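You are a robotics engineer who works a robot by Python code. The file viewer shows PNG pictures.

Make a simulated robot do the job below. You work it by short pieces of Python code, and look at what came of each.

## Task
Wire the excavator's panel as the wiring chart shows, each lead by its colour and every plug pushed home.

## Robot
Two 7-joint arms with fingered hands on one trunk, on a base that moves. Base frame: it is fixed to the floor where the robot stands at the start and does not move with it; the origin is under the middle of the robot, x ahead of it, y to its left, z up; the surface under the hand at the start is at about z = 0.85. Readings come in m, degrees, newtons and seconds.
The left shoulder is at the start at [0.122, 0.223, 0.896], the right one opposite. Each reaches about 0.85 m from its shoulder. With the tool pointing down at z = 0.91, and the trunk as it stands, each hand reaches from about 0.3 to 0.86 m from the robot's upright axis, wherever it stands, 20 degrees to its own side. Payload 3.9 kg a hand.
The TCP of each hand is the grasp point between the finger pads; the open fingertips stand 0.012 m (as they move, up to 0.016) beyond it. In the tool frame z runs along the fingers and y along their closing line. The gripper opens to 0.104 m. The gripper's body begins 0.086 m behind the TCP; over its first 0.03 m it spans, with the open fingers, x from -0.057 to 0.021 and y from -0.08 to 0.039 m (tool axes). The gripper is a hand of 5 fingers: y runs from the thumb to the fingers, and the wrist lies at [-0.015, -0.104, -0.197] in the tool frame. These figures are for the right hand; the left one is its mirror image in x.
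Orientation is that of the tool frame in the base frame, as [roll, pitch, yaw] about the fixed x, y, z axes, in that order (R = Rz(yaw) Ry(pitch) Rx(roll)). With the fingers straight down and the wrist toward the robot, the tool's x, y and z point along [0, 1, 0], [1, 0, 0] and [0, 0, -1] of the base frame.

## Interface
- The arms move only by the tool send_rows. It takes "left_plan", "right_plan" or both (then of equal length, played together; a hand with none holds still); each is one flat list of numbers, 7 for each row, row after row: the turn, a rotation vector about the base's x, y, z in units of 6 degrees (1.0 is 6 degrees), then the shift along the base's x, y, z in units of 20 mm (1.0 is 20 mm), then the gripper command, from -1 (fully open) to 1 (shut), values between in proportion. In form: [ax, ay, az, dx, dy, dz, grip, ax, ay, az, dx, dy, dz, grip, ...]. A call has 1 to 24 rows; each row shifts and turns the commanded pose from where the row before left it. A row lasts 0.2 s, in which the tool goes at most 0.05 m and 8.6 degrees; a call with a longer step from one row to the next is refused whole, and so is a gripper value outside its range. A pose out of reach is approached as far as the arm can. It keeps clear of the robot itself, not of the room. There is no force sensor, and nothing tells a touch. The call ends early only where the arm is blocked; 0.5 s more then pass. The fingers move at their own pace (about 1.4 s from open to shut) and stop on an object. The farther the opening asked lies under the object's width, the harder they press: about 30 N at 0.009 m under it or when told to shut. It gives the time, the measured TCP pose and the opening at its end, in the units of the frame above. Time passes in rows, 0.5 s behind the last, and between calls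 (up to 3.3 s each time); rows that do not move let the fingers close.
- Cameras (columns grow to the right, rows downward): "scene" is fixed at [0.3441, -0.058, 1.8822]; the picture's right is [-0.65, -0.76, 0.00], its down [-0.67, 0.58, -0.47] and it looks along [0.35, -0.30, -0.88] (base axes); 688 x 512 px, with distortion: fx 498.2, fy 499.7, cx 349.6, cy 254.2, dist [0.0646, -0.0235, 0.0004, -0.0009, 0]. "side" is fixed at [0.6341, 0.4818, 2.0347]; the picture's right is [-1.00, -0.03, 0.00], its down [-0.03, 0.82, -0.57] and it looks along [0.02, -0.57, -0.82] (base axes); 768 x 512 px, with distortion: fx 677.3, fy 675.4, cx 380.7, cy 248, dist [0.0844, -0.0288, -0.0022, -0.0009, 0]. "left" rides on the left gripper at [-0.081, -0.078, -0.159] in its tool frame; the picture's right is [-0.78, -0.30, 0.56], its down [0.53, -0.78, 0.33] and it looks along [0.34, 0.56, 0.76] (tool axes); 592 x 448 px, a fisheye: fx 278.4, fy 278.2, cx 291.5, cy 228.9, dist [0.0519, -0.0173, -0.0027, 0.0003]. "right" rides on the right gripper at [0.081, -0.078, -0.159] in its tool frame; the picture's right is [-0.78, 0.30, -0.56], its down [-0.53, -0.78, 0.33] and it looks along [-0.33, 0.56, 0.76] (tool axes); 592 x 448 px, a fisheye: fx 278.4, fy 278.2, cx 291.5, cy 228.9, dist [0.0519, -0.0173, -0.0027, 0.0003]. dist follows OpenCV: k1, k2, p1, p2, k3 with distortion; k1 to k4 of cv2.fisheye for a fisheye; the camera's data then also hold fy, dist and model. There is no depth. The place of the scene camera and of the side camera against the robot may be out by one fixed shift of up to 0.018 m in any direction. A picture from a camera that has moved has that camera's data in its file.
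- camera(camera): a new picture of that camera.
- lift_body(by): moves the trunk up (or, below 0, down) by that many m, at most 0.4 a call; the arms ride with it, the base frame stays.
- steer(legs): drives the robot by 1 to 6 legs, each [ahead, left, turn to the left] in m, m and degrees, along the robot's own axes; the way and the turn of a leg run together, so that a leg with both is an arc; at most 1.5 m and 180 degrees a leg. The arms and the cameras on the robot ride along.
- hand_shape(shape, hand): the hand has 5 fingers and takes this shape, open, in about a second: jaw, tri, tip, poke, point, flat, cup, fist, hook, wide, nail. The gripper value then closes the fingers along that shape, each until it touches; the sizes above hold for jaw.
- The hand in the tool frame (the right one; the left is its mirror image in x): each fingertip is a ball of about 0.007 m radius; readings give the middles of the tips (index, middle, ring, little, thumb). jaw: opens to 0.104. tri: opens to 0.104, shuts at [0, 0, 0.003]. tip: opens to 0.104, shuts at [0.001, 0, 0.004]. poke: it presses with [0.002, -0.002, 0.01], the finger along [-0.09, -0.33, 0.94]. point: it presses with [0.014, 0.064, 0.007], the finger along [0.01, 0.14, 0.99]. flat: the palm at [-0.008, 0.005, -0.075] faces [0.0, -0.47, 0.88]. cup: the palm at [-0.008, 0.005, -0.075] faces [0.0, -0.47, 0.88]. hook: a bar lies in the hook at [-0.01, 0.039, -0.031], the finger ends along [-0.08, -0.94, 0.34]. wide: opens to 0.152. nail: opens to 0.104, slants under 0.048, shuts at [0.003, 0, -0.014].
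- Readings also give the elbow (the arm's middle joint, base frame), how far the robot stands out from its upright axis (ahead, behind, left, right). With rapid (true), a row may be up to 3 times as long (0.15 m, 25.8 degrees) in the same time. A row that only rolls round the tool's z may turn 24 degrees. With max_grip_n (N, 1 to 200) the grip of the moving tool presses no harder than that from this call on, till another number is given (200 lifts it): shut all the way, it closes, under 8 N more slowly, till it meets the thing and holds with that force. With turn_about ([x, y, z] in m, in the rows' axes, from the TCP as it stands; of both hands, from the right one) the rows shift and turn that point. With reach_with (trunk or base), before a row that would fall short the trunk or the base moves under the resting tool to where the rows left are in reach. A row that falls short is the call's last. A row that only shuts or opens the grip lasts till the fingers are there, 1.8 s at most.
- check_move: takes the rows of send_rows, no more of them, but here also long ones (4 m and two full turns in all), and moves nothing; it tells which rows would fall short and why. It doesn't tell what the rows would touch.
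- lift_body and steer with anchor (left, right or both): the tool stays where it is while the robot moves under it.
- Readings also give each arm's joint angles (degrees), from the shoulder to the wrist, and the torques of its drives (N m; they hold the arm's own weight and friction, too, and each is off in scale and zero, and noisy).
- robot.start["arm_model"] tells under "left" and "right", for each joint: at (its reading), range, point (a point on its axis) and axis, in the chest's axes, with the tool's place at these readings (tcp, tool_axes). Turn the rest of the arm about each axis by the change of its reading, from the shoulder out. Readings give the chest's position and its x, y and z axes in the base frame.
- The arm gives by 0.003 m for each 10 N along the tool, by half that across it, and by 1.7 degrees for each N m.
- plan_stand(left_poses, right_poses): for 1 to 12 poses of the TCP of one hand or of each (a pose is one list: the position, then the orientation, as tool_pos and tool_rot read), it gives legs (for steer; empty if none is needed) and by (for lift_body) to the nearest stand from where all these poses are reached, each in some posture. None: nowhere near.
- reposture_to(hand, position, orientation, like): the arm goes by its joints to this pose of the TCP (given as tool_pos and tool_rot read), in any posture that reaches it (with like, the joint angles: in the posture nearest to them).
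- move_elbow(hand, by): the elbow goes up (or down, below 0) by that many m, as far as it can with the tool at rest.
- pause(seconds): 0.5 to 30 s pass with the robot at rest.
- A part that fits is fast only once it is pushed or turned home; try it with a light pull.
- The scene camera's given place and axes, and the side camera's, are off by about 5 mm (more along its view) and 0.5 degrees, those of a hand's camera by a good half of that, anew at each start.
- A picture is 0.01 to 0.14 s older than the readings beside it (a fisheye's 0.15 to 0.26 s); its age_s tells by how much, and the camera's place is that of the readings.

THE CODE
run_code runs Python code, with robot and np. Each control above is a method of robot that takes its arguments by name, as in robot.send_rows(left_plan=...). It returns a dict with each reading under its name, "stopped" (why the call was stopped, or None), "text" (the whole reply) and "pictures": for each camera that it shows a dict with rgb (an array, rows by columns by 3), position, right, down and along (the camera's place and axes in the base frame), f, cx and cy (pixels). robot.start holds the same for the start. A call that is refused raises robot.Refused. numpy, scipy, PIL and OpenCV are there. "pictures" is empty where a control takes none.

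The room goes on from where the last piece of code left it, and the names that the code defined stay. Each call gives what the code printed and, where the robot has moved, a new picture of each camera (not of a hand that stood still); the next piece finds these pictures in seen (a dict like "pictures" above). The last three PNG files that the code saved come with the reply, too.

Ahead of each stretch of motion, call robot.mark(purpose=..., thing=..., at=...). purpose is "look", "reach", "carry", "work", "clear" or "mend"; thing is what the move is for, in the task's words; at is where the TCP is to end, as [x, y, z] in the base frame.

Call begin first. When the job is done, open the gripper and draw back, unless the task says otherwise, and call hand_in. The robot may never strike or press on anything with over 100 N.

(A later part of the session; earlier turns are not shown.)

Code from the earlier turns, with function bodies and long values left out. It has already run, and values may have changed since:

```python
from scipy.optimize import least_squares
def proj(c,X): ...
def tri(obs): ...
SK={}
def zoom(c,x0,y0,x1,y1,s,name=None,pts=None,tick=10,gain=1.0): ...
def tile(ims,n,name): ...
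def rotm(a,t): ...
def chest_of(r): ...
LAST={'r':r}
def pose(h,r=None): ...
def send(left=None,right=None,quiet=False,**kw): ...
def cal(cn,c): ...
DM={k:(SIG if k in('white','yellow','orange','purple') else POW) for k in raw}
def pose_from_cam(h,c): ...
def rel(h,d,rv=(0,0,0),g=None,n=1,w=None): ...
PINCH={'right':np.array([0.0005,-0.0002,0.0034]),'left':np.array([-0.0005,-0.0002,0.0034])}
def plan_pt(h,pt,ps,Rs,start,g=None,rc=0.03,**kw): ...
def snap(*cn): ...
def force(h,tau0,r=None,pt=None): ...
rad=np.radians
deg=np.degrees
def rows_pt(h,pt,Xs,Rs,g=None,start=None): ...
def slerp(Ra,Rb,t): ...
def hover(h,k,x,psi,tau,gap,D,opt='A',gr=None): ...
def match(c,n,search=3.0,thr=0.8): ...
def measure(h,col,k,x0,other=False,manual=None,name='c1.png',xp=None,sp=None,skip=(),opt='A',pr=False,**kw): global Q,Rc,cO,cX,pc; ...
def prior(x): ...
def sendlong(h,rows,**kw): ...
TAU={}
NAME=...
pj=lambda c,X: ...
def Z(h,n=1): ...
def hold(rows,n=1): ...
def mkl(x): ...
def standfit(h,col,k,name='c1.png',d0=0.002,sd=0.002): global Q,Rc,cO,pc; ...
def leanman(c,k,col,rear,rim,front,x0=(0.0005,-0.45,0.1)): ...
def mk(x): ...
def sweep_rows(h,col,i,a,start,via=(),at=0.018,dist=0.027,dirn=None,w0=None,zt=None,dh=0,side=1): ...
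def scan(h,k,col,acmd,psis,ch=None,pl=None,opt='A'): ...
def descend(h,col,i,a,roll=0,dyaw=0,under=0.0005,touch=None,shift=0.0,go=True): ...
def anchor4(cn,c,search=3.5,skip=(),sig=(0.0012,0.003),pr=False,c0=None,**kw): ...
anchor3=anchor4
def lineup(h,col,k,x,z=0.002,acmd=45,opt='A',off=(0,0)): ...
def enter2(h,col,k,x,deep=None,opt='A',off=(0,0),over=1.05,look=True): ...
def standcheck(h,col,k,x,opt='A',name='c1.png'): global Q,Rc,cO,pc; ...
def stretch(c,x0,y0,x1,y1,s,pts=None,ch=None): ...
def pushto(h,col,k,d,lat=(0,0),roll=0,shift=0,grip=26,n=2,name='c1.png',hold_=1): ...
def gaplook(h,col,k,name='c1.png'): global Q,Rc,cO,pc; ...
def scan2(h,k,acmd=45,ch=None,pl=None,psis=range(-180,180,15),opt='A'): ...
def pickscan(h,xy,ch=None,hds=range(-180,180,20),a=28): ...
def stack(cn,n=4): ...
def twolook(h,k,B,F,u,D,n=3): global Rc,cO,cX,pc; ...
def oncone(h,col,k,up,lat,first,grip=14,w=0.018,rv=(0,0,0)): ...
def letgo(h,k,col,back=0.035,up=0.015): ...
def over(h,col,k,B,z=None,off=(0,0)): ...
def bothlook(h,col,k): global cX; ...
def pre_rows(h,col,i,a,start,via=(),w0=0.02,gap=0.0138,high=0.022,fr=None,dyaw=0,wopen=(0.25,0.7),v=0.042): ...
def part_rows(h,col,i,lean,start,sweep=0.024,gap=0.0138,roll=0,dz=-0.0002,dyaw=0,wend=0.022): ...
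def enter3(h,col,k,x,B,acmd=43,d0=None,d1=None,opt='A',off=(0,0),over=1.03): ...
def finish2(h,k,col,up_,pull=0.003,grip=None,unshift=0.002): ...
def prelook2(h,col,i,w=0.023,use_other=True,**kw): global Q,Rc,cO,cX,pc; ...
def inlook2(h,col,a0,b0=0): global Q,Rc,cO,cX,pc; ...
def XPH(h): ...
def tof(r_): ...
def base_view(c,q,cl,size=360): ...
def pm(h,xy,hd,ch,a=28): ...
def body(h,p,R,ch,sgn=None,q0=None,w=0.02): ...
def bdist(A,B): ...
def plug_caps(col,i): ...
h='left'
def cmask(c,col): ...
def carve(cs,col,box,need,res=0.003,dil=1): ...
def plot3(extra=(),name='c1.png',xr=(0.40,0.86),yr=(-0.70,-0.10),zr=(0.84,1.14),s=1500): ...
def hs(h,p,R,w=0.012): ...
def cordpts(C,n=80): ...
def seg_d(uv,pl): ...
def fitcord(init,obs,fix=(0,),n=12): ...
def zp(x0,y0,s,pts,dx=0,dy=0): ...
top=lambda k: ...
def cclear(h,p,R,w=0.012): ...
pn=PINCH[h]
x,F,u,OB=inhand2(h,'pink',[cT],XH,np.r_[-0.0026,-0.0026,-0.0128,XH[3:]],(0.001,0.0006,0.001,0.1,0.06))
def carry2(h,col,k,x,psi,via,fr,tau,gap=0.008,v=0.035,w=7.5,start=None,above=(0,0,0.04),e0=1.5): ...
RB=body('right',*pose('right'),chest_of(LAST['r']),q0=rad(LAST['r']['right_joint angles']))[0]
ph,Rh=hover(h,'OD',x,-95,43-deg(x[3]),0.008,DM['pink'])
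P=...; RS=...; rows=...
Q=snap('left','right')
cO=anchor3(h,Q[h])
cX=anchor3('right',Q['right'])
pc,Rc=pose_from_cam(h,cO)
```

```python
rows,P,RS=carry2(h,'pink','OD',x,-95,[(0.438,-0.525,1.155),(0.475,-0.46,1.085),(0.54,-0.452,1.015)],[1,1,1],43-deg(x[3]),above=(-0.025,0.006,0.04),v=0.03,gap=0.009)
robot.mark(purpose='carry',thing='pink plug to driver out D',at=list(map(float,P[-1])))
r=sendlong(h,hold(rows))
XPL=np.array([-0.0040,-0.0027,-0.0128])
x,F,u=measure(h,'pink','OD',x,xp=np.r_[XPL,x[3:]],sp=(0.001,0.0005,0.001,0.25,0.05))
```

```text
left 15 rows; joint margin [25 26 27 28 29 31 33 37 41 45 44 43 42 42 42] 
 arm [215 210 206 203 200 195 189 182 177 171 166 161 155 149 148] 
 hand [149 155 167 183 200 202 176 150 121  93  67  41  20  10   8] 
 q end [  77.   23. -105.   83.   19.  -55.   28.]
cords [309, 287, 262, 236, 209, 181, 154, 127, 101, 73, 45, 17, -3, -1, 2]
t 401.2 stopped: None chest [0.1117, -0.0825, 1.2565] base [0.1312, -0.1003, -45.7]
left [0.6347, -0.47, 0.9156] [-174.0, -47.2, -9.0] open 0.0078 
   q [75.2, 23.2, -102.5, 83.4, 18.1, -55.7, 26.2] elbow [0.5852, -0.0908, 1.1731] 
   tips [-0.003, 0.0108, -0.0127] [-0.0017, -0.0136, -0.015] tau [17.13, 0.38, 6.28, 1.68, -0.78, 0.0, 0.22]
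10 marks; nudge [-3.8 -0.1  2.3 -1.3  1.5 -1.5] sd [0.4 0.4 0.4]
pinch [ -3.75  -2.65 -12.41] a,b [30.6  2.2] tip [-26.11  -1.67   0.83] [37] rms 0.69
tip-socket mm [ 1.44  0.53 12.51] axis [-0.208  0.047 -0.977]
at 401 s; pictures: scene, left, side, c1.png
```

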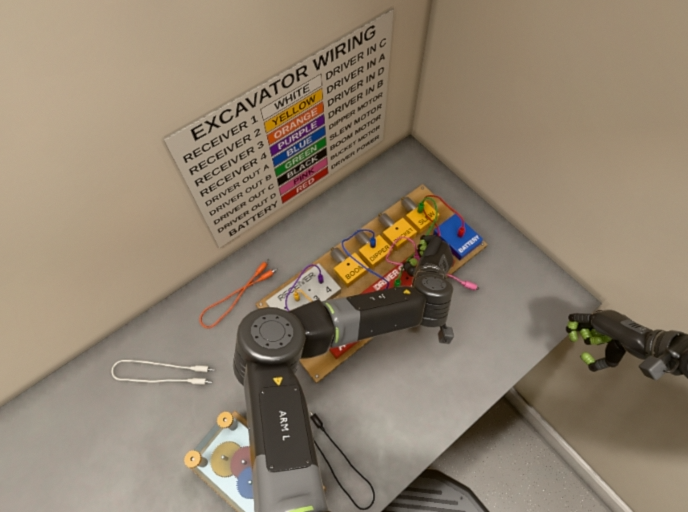

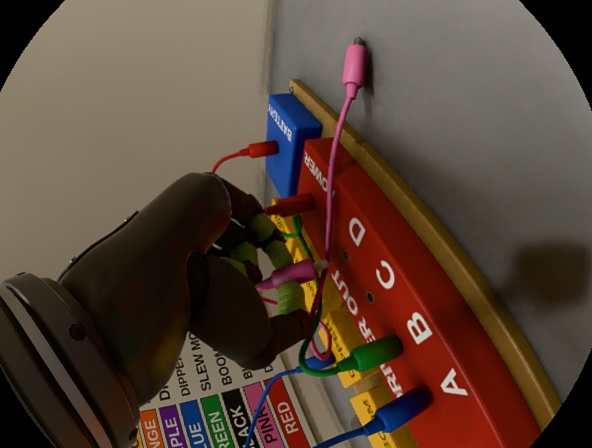

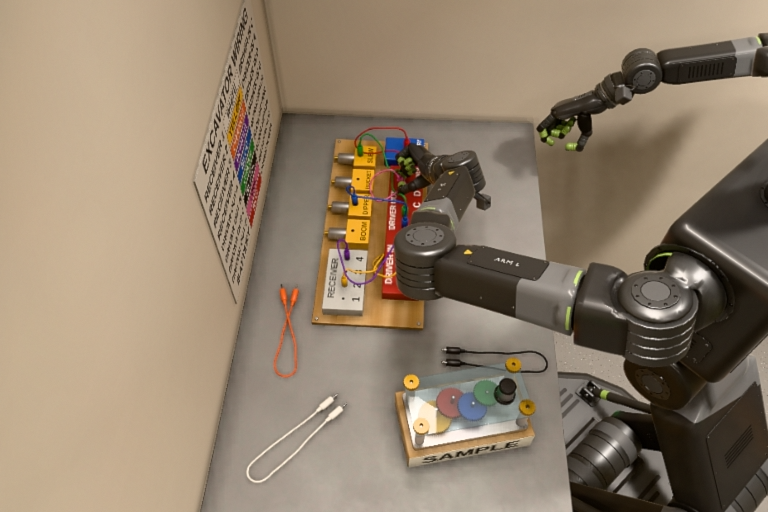

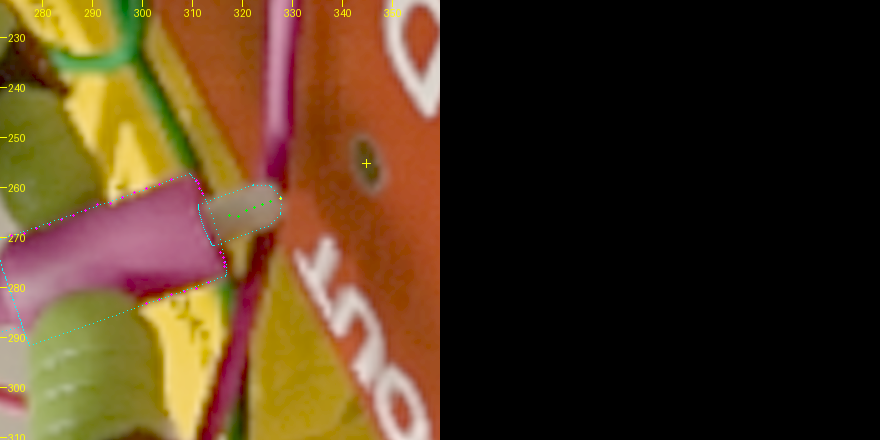

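```python
cX=anchor3('right',stack('right',3),skip=('OD',));cO=anchor3(h,stack(h,3),skip=('OD',));pc,Rc=pose_from_cam(h,cO);cS=cal('side',stack('side',3));cC=cal('scene',stack('scene',3))
zoom(cO,230,20,430,400,3,gain=1.7).save('c1.png')
zoom(cX,160,10,310,150,7,gain=1.4).save('c2.png')
tile([zoom(cS,345,130,445,230,7,gain=1.3),zoom(cC,370,215,490,315,7,gain=1.3)],2,'c3.png')
```

```text
(with 245 edges) (with 116 edges)
at 401 s; pictures: c1.png, c2.png, c3.png
```

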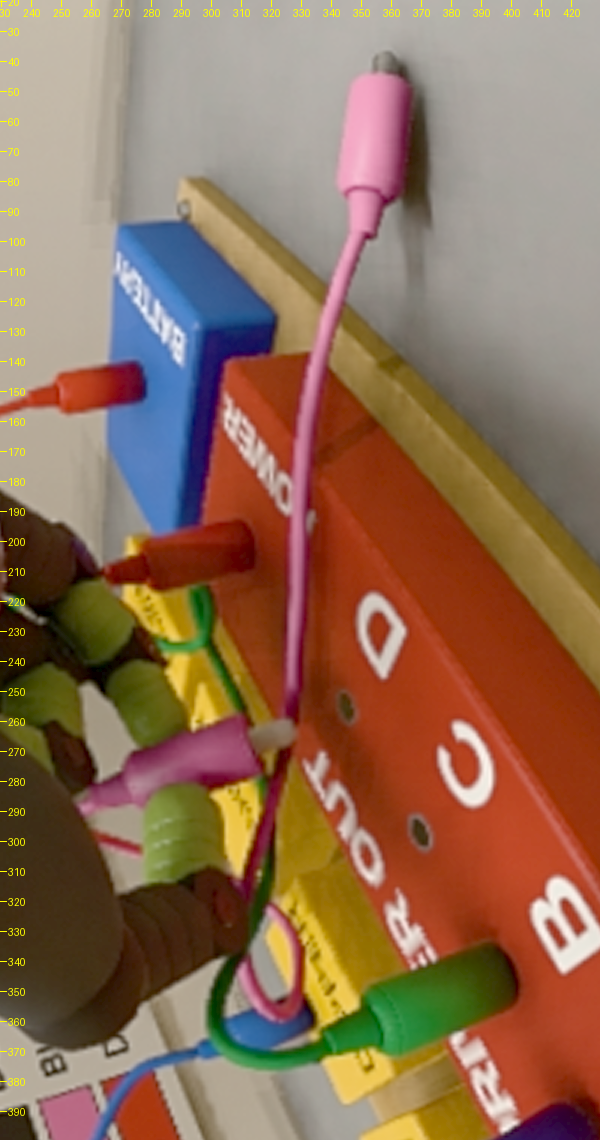

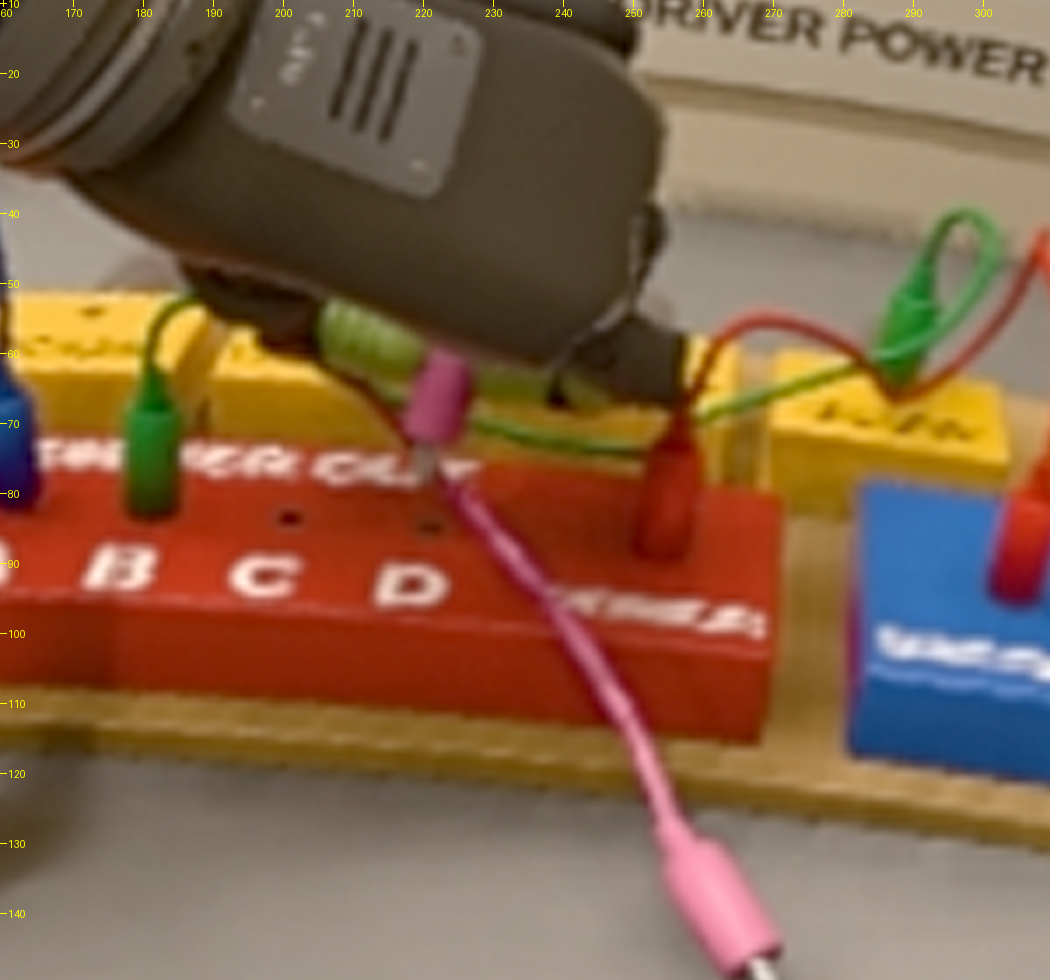

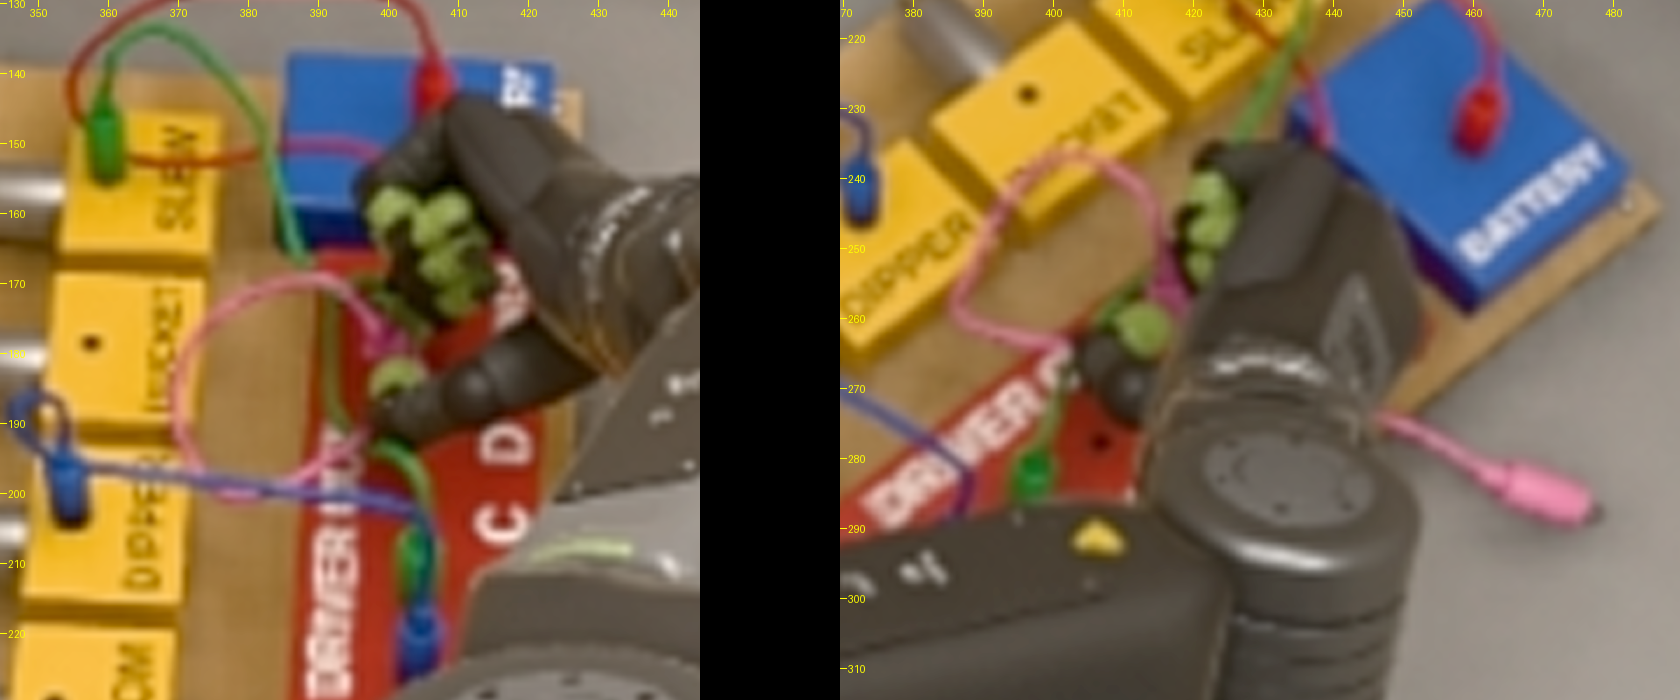

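```python
PK=fitcord([(0.525,-0.525,0.868),(0.575,-0.495,0.892),(0.615,-0.475,0.90),(0.64,-0.45,0.915),(0.665,-0.435,0.92)],[
 (cO,zp(230,20,3,[(362,240),(335,300),(312,400),(300,500),(296,600),(292,700),(280,770),(262,850),(247,895)])),
 (cX,zp(160,10,7,[(665,820),(625,715),(570,625),(505,545),(450,485),(405,440),(370,395),(340,372)])),
 (cS,zp(345,130,7,[(360,440),(320,475),(280,493)])),(cC,zp(370,215,7,[(1490,470),(1440,440),(1385,420),(1060,348),(1010,338)],dx=840))],fix=(),n=9)
d=PK-SK['OD'];print(np.round(d[30:70:3]*1000,1));print('closest',np.linalg.norm(d[:,:2],axis=1).min())
D=DM['pink'];B=F+u*(D['Lp']-D['rp']);twolook(h,'OD',B,F,u,D)
```

```text
len 0.195 [0.2, 0.2, 0.3, 0.5]
[[-23.2 -24.8   4.6]
 [-17.4 -20.3   5.8]
 [-11.8 -15.7   7. ]
 [ -6.4 -10.8   8.5]
 [ -1.3  -5.8  10.6]
 [  3.3  -0.5  13.2]
 [  7.4   4.8  16.4]
 [ 10.8  10.3  20.1]
 [ 13.8  15.7  24.2]
 [ 16.4  21.2  28.4]
 [ 19.2  26.8  32.3]
 [ 22.2  32.5  35.9]
 [ 25.5  38.3  39.1]
 [ 29.1  44.1  41.9]]
closest 0.0029107675072754043
(with 244 edges) (with 117 edges) ball-socket by the model [ 1.9  0.4 15.3] nudge [-3.8 -0.   2.6 -1.5  3.4 -2.1]
[323.7 263.7] [345.  255.3]
[221.2  76.1] [220.9  85.1]
at 401 s; pictures: c1.png
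```

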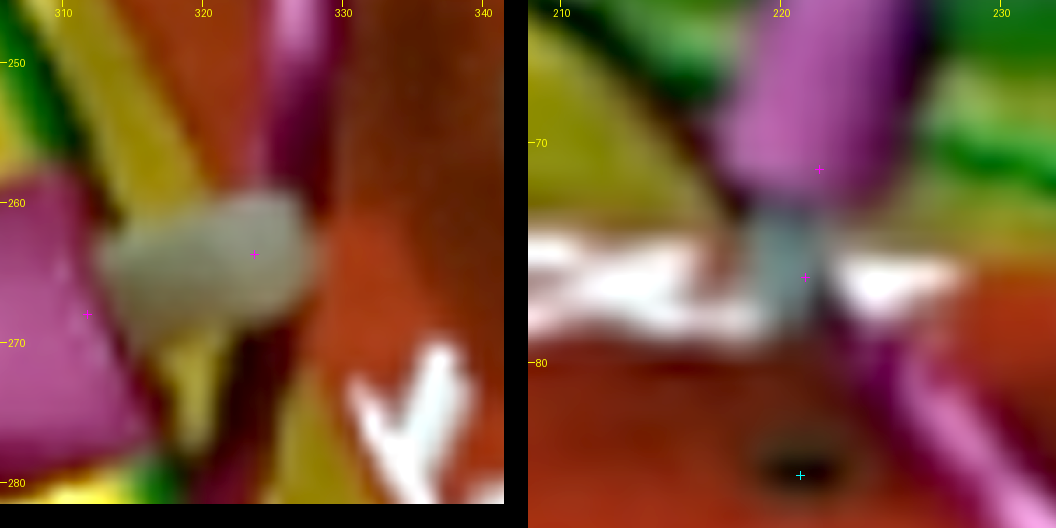

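```python
Bw=tri([(cO,(323.7,263.7)),(cX,(220.2,76.6))]);print(np.round((Bw[0]-SK['OD'])*1000,1),Bw[1])
robot.mark(purpose='work',thing='pink plug into driver out D',at=list(map(float,pc+[-0.011,0.009,-0.003])))
r=send(left=hold(rel(h,[-0.011,0.009,-0.003],n=2,w=[.6,.4])))
x,F,u=measure(h,'pink','OD',x,xp=np.r_[XPL,x[3:]],sp=(0.001,0.0005,0.001,0.25,0.05),name=None);cX=anchor3('right',stack('right',3),skip=('OD',));cS=cal('side',stack('side',2))
tile([zoom(cO,270,170,400,380,4,gain=1.8),zoom(cX,175,45,265,115,9,gain=1.4)],2,'c1.png')
```

```text
[-0.4  1.6 16. ] [array([ 0.5, -0.3]), array([ 0. , -0.2])]
t 402.0 stopped: None chest [0.1117, -0.0823, 1.2565] base [0.1312, -0.1003, -45.7]
left [0.6263, -0.4596, 0.9125] [-174.3, -47.2, -9.0] open 0.0078 
   q [74.4, 24.3, -102.5, 86.9, 16.4, -57.9, 27.6] elbow [0.5868, -0.0823, 1.168] 
   tips [-0.003, 0.0108, -0.0127] [-0.0017, -0.0136, -0.015] tau [16.71, 0.91, 6.33, 1.61, -0.65, -0.16, 0.13]
(with 121 edges) 9 marks; nudge [-1.3 -1.9 -0.4 -0.3  3.3 -1. ] sd [0.2 0.3 0.3]
pinch [ -4.06  -2.84 -12.65] a,b [30.5  2.2] tip [-26.46  -1.83   0.52] [37] rms 0.60
tip-socket mm [-7.48  9.07  7.57] axis [-0.213  0.044 -0.976]
(with 240 edges)
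at 402 s; pictures: scene, left, side, c1.png
```

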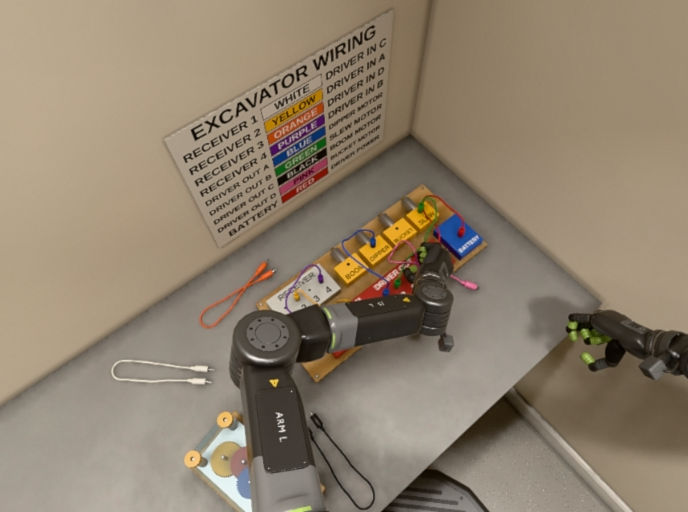

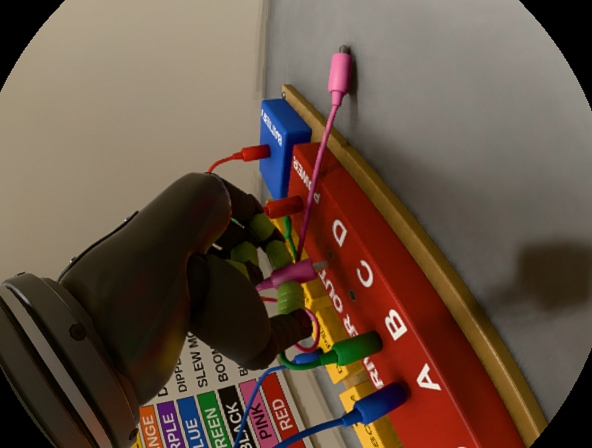

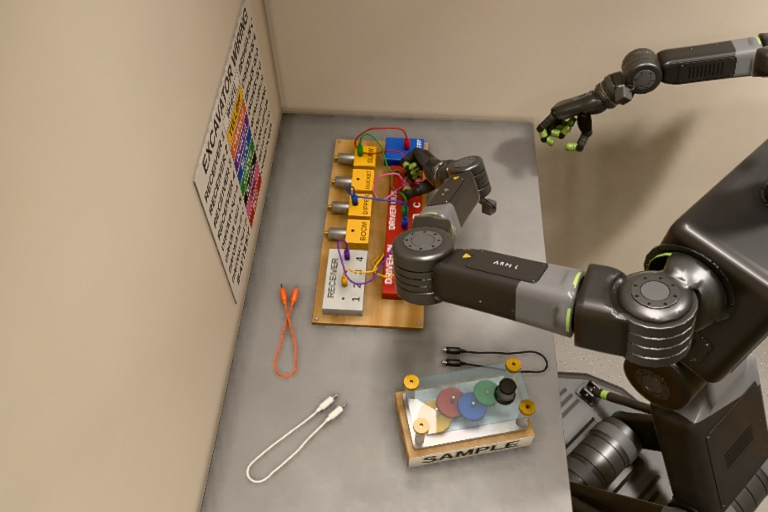

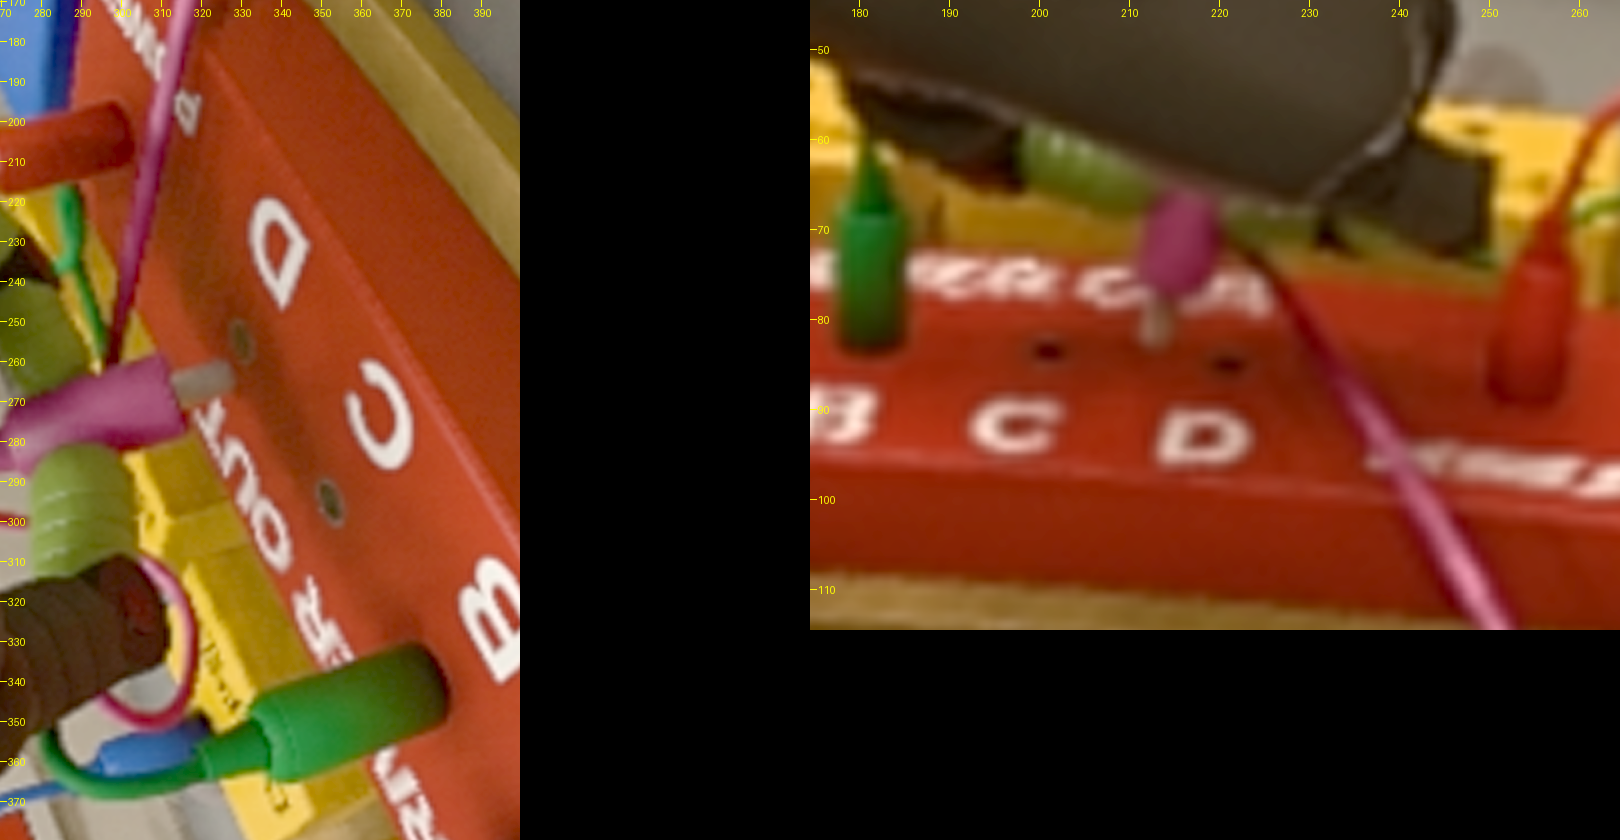

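```python
def diff3(k,views):
    """offset of a point from socket k, from its pixel offset to the socket in several views: (cam, uv_point, uv_socket or None, sd)"""
    def f(d):
        return np.concatenate([((proj(c,SK[k]+d)[0]-proj(c,SK[k])[0])-(np.array(uv)-(proj(c,SK[k])[0] if us is None else np.array(us))))/sd for c,uv,us,sd in views])
    s=least_squares(f,np.zeros(3),x_scale=0.001);print('offset',np.round(s.x*1000,2),'res',np.round(s.fun,1),'sd',np.round(1000*np.sqrt(np.diag(np.linalg.inv(s.jac.T@s.jac))),2));return s.x
B=F+u*(D['Lp']-D['rp']);Bw=pc+Rc@B
for c in(cO,cX): print(match(c,'sOD',2.5),proj(c,SK['OD'])[0],proj(c,Bw)[0])
m=np.round(proj(cX,Bw)[0]).astype(int)
tile([stretch(cO,310,245,340,275,17,pts=list(proj(cO,[Bw,SK['OD']]))),stretch(cX,m[0]-8,m[1]-10,m[0]+14,m[1]+12,23,pts=list(proj(cX,[Bw,SK['OD']])))],2,'c1.png')
```

```text
None [329.9899 255.1747] [324.0144 263.5642]
(array([220.9658,  85.0507]), array([[ 6.1145, -0.2342],
       [ 0.    ,  8.8717]]), np.float64(0.9414881537041317)) [220.9103  85.087 ] [214.7257  81.2071]
at 402 s; pictures: c1.png
```

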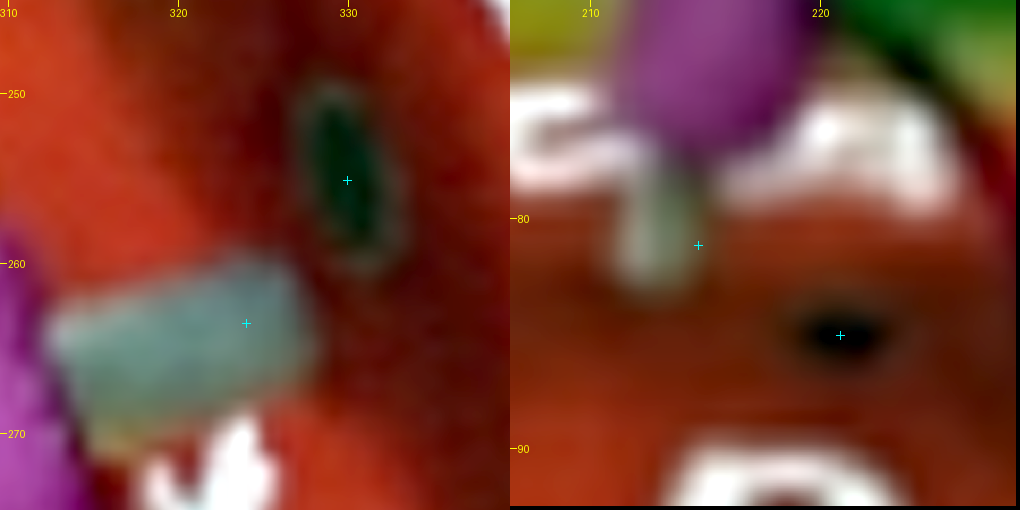

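```python
d=diff3('OD',[(cO,(323.9,263.8),(329.9,255.0),0.3),(cX,(212.8,81.3),(220.9,85.05),0.3)])
corr=SK['OD']+d-Bw;print('correction',np.round(corr*1000,1),'in tool',np.round(Rc.T@corr*1000,1));pc=pc+corr
b0=pc+Rc@B;S=SK['OD']+[0,0,D['rp']+0.0013]
rows,P,RS=rows_pt(h,B,[b0+(S-b0)*[.25,.25,.8],b0+(S-b0)*[.75,.75,1],S],[Rc]*3,start=(pc,Rc))
robot.mark(purpose='work',thing='pink plug into driver out D',at=list(map(float,P[-1])))
r=send(left=hold(rows))
x,F,u=measure(h,'pink','OD',x,xp=np.r_[XPL,x[3:]],sp=(0.001,0.0005,0.001,0.25,0.05),name=None);cX=anchor3('right',stack('right',3),skip=('OD',));B=F+u*(D['Lp']-D['rp']);Bw=pc+Rc@B
def duo(k,Bw,hw=(16,11)):
    ims=[]
    for c,w_ in zip((cO,cX),hw):
        m=np.round(proj(c,SK[k]+[0,0,0.004])[0]).astype(int);print(np.round(proj(c,Bw)[0],1),np.round(proj(c,SK[k])[0],1));ims.append(stretch(c,m[0]-w_,m[1]-w_,m[0]+w_,m[1]+w_,250//w_,pts=[pj(c,Bw)+((255,0,255),),pj(c,SK[k])]))
    return ims
tile(duo('OD',Bw)+[zoom(cO,270,190,370,315,4,gain=1.8)],3,'c1.png')
```

```text
offset [-10.61  11.36  12.16] res [ 0.1 -0.1 -0.  -0.4] sd [0.69 0.37 0.37]
correction [-3.7  2.4  1.9] in tool [-1.4 -2.2 -4.1]
t 403.0 stopped: None chest [0.1116, -0.0825, 1.2562] base [0.1312, -0.1003, -45.7]
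left [0.6341, -0.4712, 0.9049] [-174.3, -47.2, -8.9] open 0.0077 
   q [74.6, 22.3, -103.6, 81.9, 17.1, -54.7, 27.7] elbow [0.5831, -0.0913, 1.1701] 
   tips [-0.003, 0.0108, -0.0127] [-0.0017, -0.0136, -0.015] tau [16.51, 0.46, 6.16, 1.35, -0.57, -0.02, 0.11]
(with 97 edges) 8 marks; nudge [-3.1  0.8  0.3 -0.2  4.8 -2.3] sd [0.2 0.3 0.3]
pinch [ -3.92  -2.71 -12.5 ] a,b [25.4 -0.6] tip [-27.41  -2.98  -1.36] [37] rms 0.54
tip-socket mm [-1.28  0.89 -0.9 ] axis [-0.296  0.101 -0.95 ]
(with 236 edges) [324.5 263.6] [326.3 262.6]
[220.5  84.2] [220.9  85. ]
at 403 s; pictures: scene, left, side, c1.png
```

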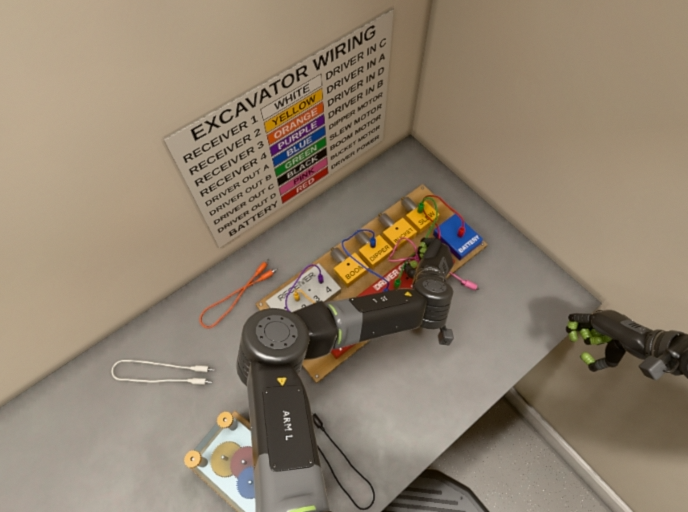

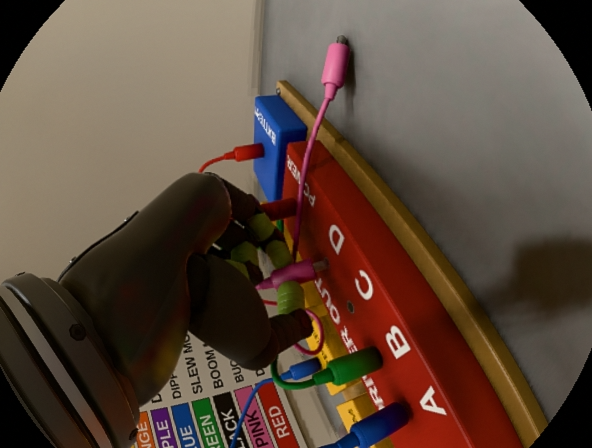

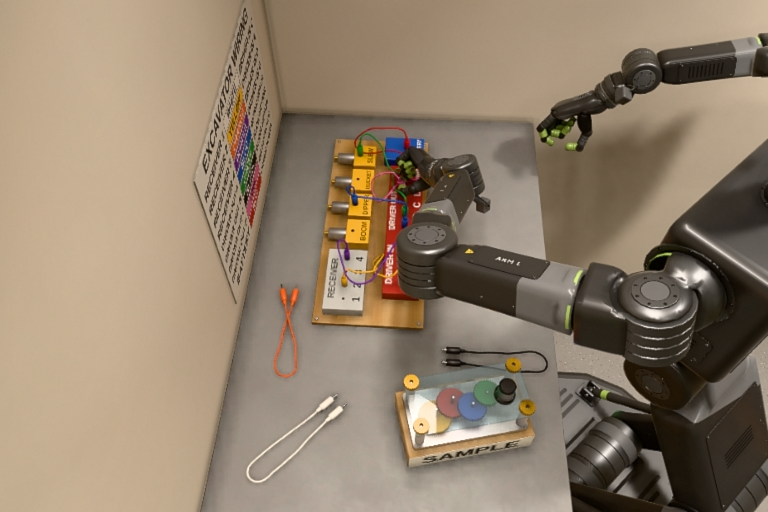

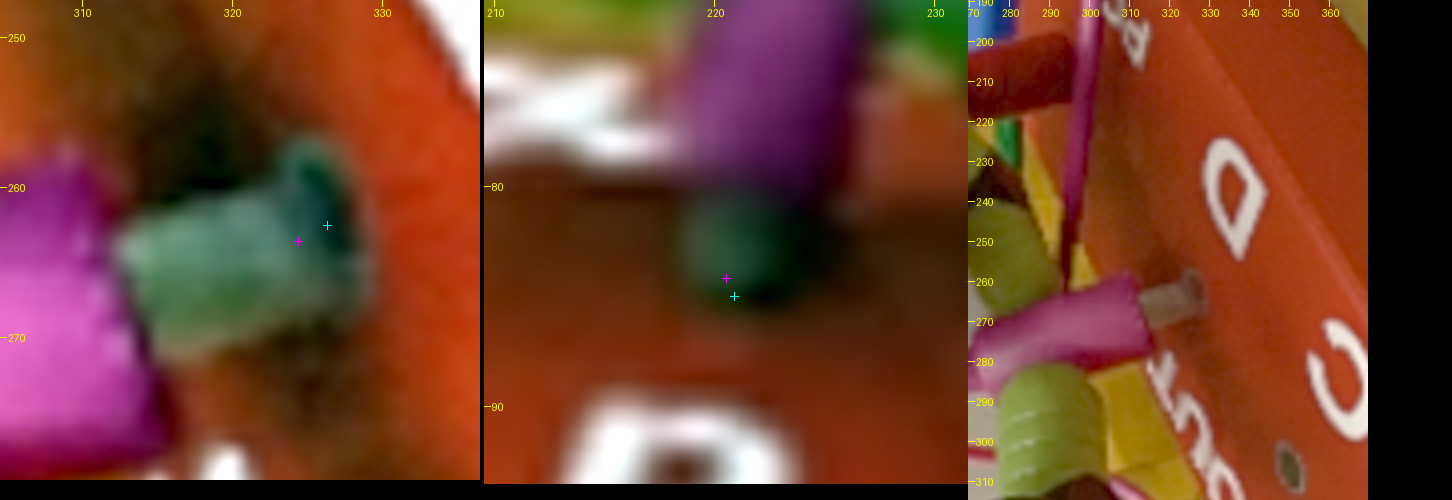

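```python
d=diff3('OD',[(cO,(324.2,264.3),(326.3,262.7),0.4),(cX,(220.2,83.5),(220.9,85.05),0.4)])
pc=pc+(SK['OD']+d-Bw)
enter3(h,'pink','OD',x,B,acmd=43)
g,e=bothlook(h,'pink','OD')
```

```text
offset [-0.59  1.06  2.21] res [-0.4  0.3  0.1  1.2] sd [0.99 0.52 0.53]
force [ 3.1 -1.9  2.6] opening 0.0071
8 marks; nudge [-1.1  0.2 -0.1  6.2 -0.4  1.1] pinch-socket [ 4.5 -2.  23.9]
edges at [(np.float64(-5.0), 63), (np.float64(9.4), 52), (np.float64(2.4), 27)]
(with 227 edges)
at 405 s; pictures: scene, left, side, c1.png
```

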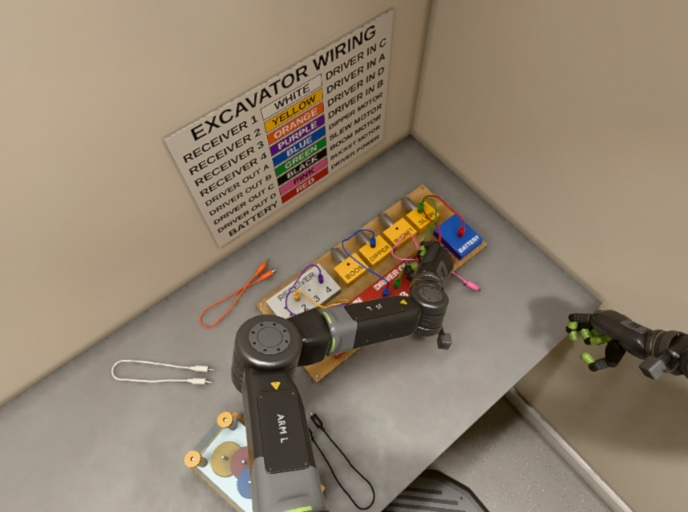

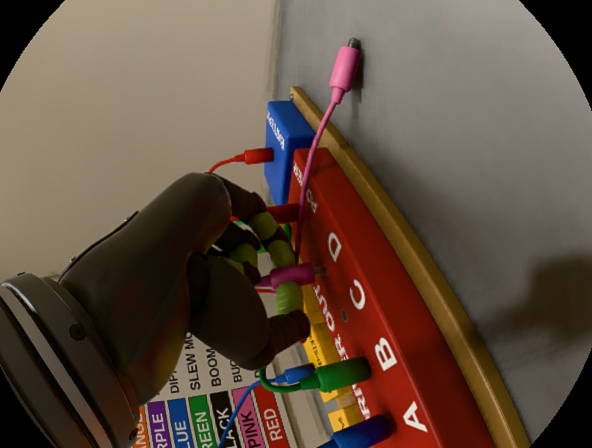

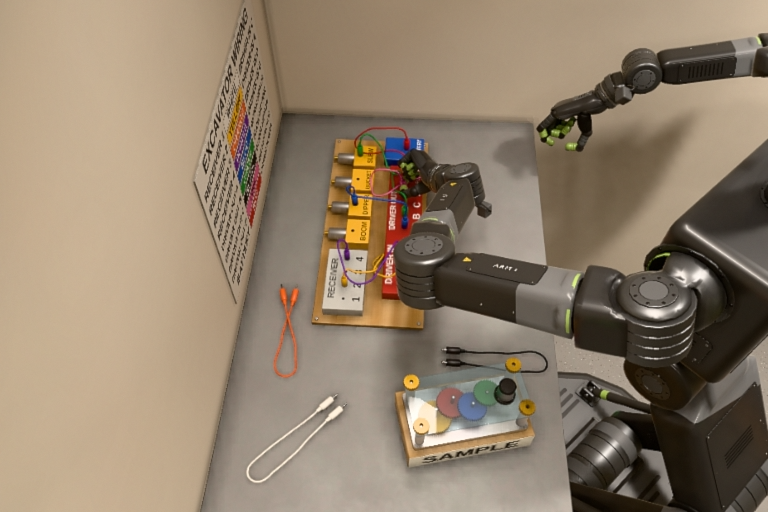

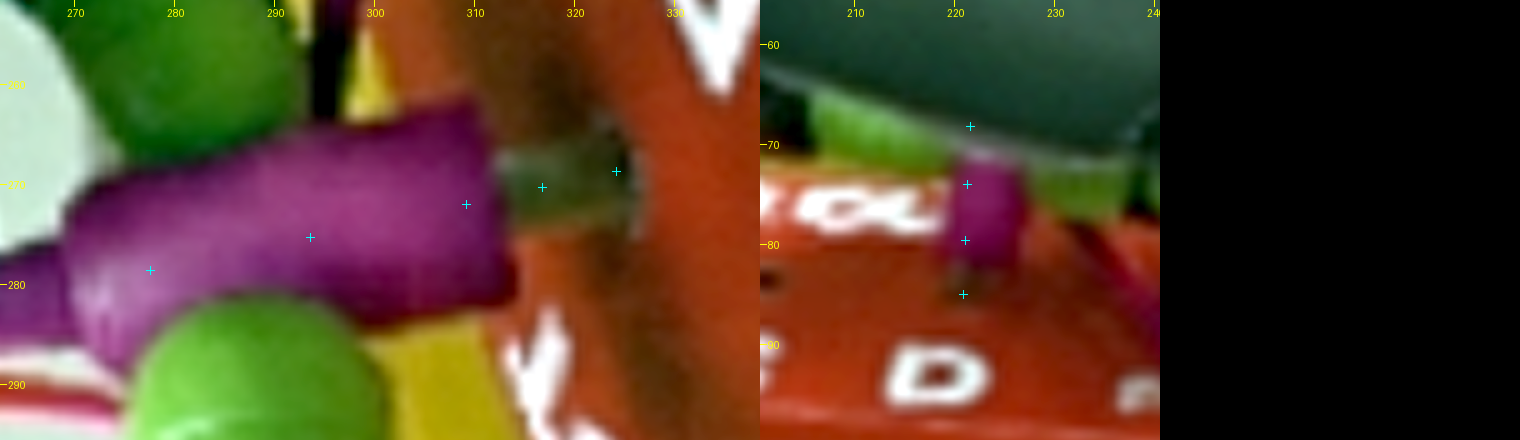

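```python
def leanlook(h,col,k,others=('right',)):
    """own view and further views of the plug standing in k, with upright marks"""
    global cX
    g,e,im=gaplook(h,col,k,None);ims=[im];VX=[]
    for o in others:
        cX=anchor3(o,stack(o,3),3.5,skip=(k,));VX.append(cX);m=np.round(proj(cX,SK[k]+[0,0,0.010])[0]).astype(int);w_=14 if o=='right' else 11
        ims.append(stretch(cX,m[0]-w_,m[1]-w_,m[0]+w_,m[1]+w_,220//w_,pts=list(proj(cX,[SK[k]+[0,0,z] for z in(0,.005,.01,.02,.03)]))))
    tile(ims,len(ims),'c1.png');return g,e
def pushL(h,col,k,d,lat=(0,0),roll=0,shift=0,grip=26,n=2,hold_=1,others=('right',)):
    p_,R_=pose(h);Y=R_[:,1]*[1,1,0];Y/=np.linalg.norm(Y);ax=np.cross(Y,[0,0,1.]);X=p_+R_@PINCH[h];f=np.arange(1,n+1)/n;l=np.minimum(1,f*1.6)
    rows,P,RS=rows_pt(h,PINCH[h],[X+np.r_[lat,0]*l_+(np.array([0,0,-d])-Y*shift)*f_ for f_,l_ in zip(f,l)],[rotm(ax,rad(roll)*f_)@R_ for f_ in f],start=(p_,R_))
    robot.mark(purpose='work',thing='%s plug: push home in %s'%(col,NAME[k]),at=list(map(float,P[-1])))
    r=send(**{h:hold(rows,hold_)},max_grip_n=grip,quiet=True);print('force',force(h,TAU[h])[0],'opening',r[h+'_opening'],'tips',r[h+'_fingertips'][0],r[h+'_fingertips'][4],r['stopped'])
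    return leanlook(h,col,k,others)
pushL(h,'pink','OD',0.0015,(-0.003,0.0028),grip=26)
```

```text
force [ 4.8 -5.4  2.2] opening 0.0062 tips [-0.0042, 0.0104, -0.0127] [-0.0019, -0.0134, -0.0149] None
8 marks; nudge [-2.2 -0.7 -0.   0.2  1.6  0. ] pinch-socket [-0.2  0.9 22.5]
edges at [(np.float64(-4.7), 72), (np.float64(7.0), 56), (np.float64(5.6), 22)]
(with 226 edges)
at 406 s; pictures: scene, left, side, c1.png
```

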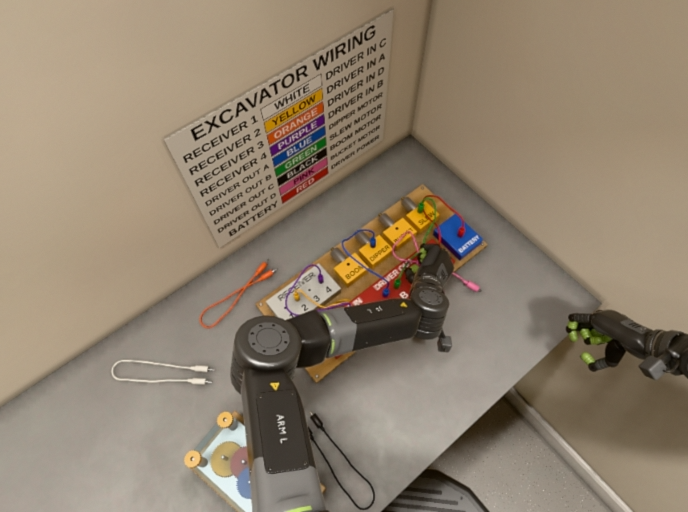

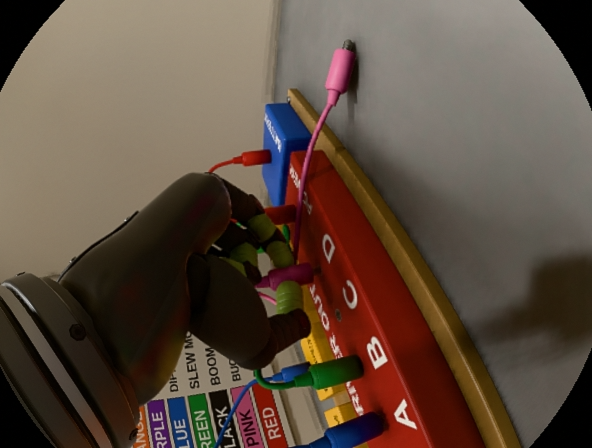

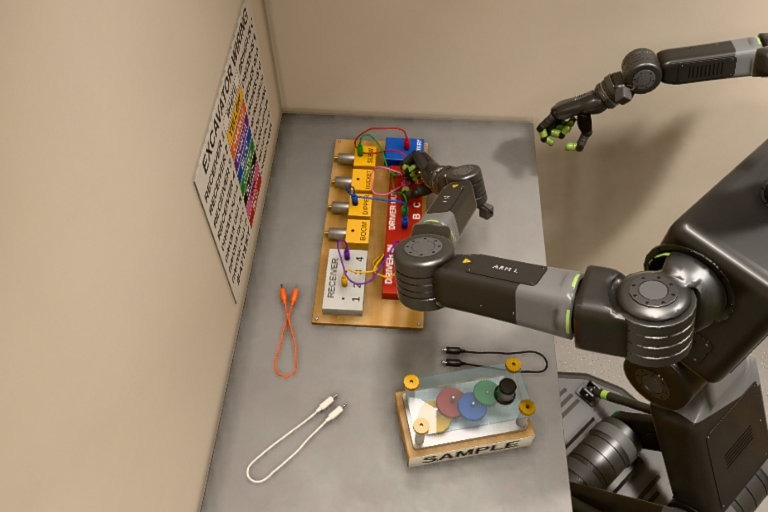

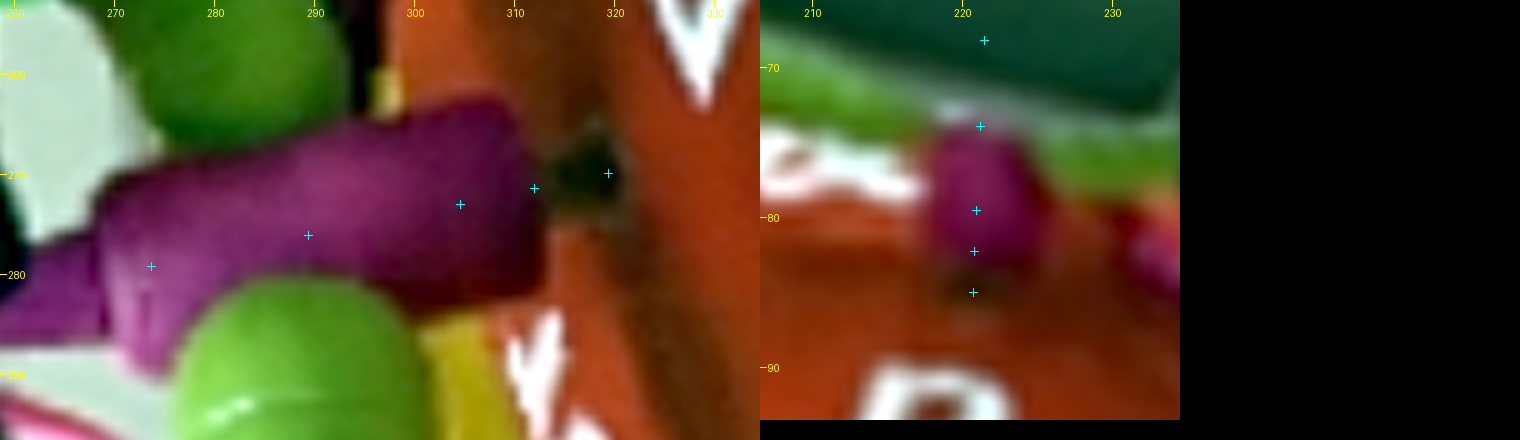

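```python
TAU[h]=np.array(LAST['r'][h+'_joint torques'])
pushL(h,'pink','OD',0.018,(-0.0007,0.0),roll=2.5,shift=0.002,grip=28,n=5,hold_=2)
```

```text
force [-2.   2.8 15.2] opening 0.0061 tips [-0.0028, 0.0094, -0.0127] [0.0009, -0.0124, -0.016] None
(with 84 edges) 8 marks; nudge [-2.8 -0.   2.8 -1.4  4.1 -2. ] pinch-socket [-3.   2.6 13.3]
edges at [(np.float64(-3.5), 51), (np.float64(0.3), 43), (np.float64(-5.3), 36)]
(with 216 edges)
at 407 s; pictures: scene, left, side, c1.png
```

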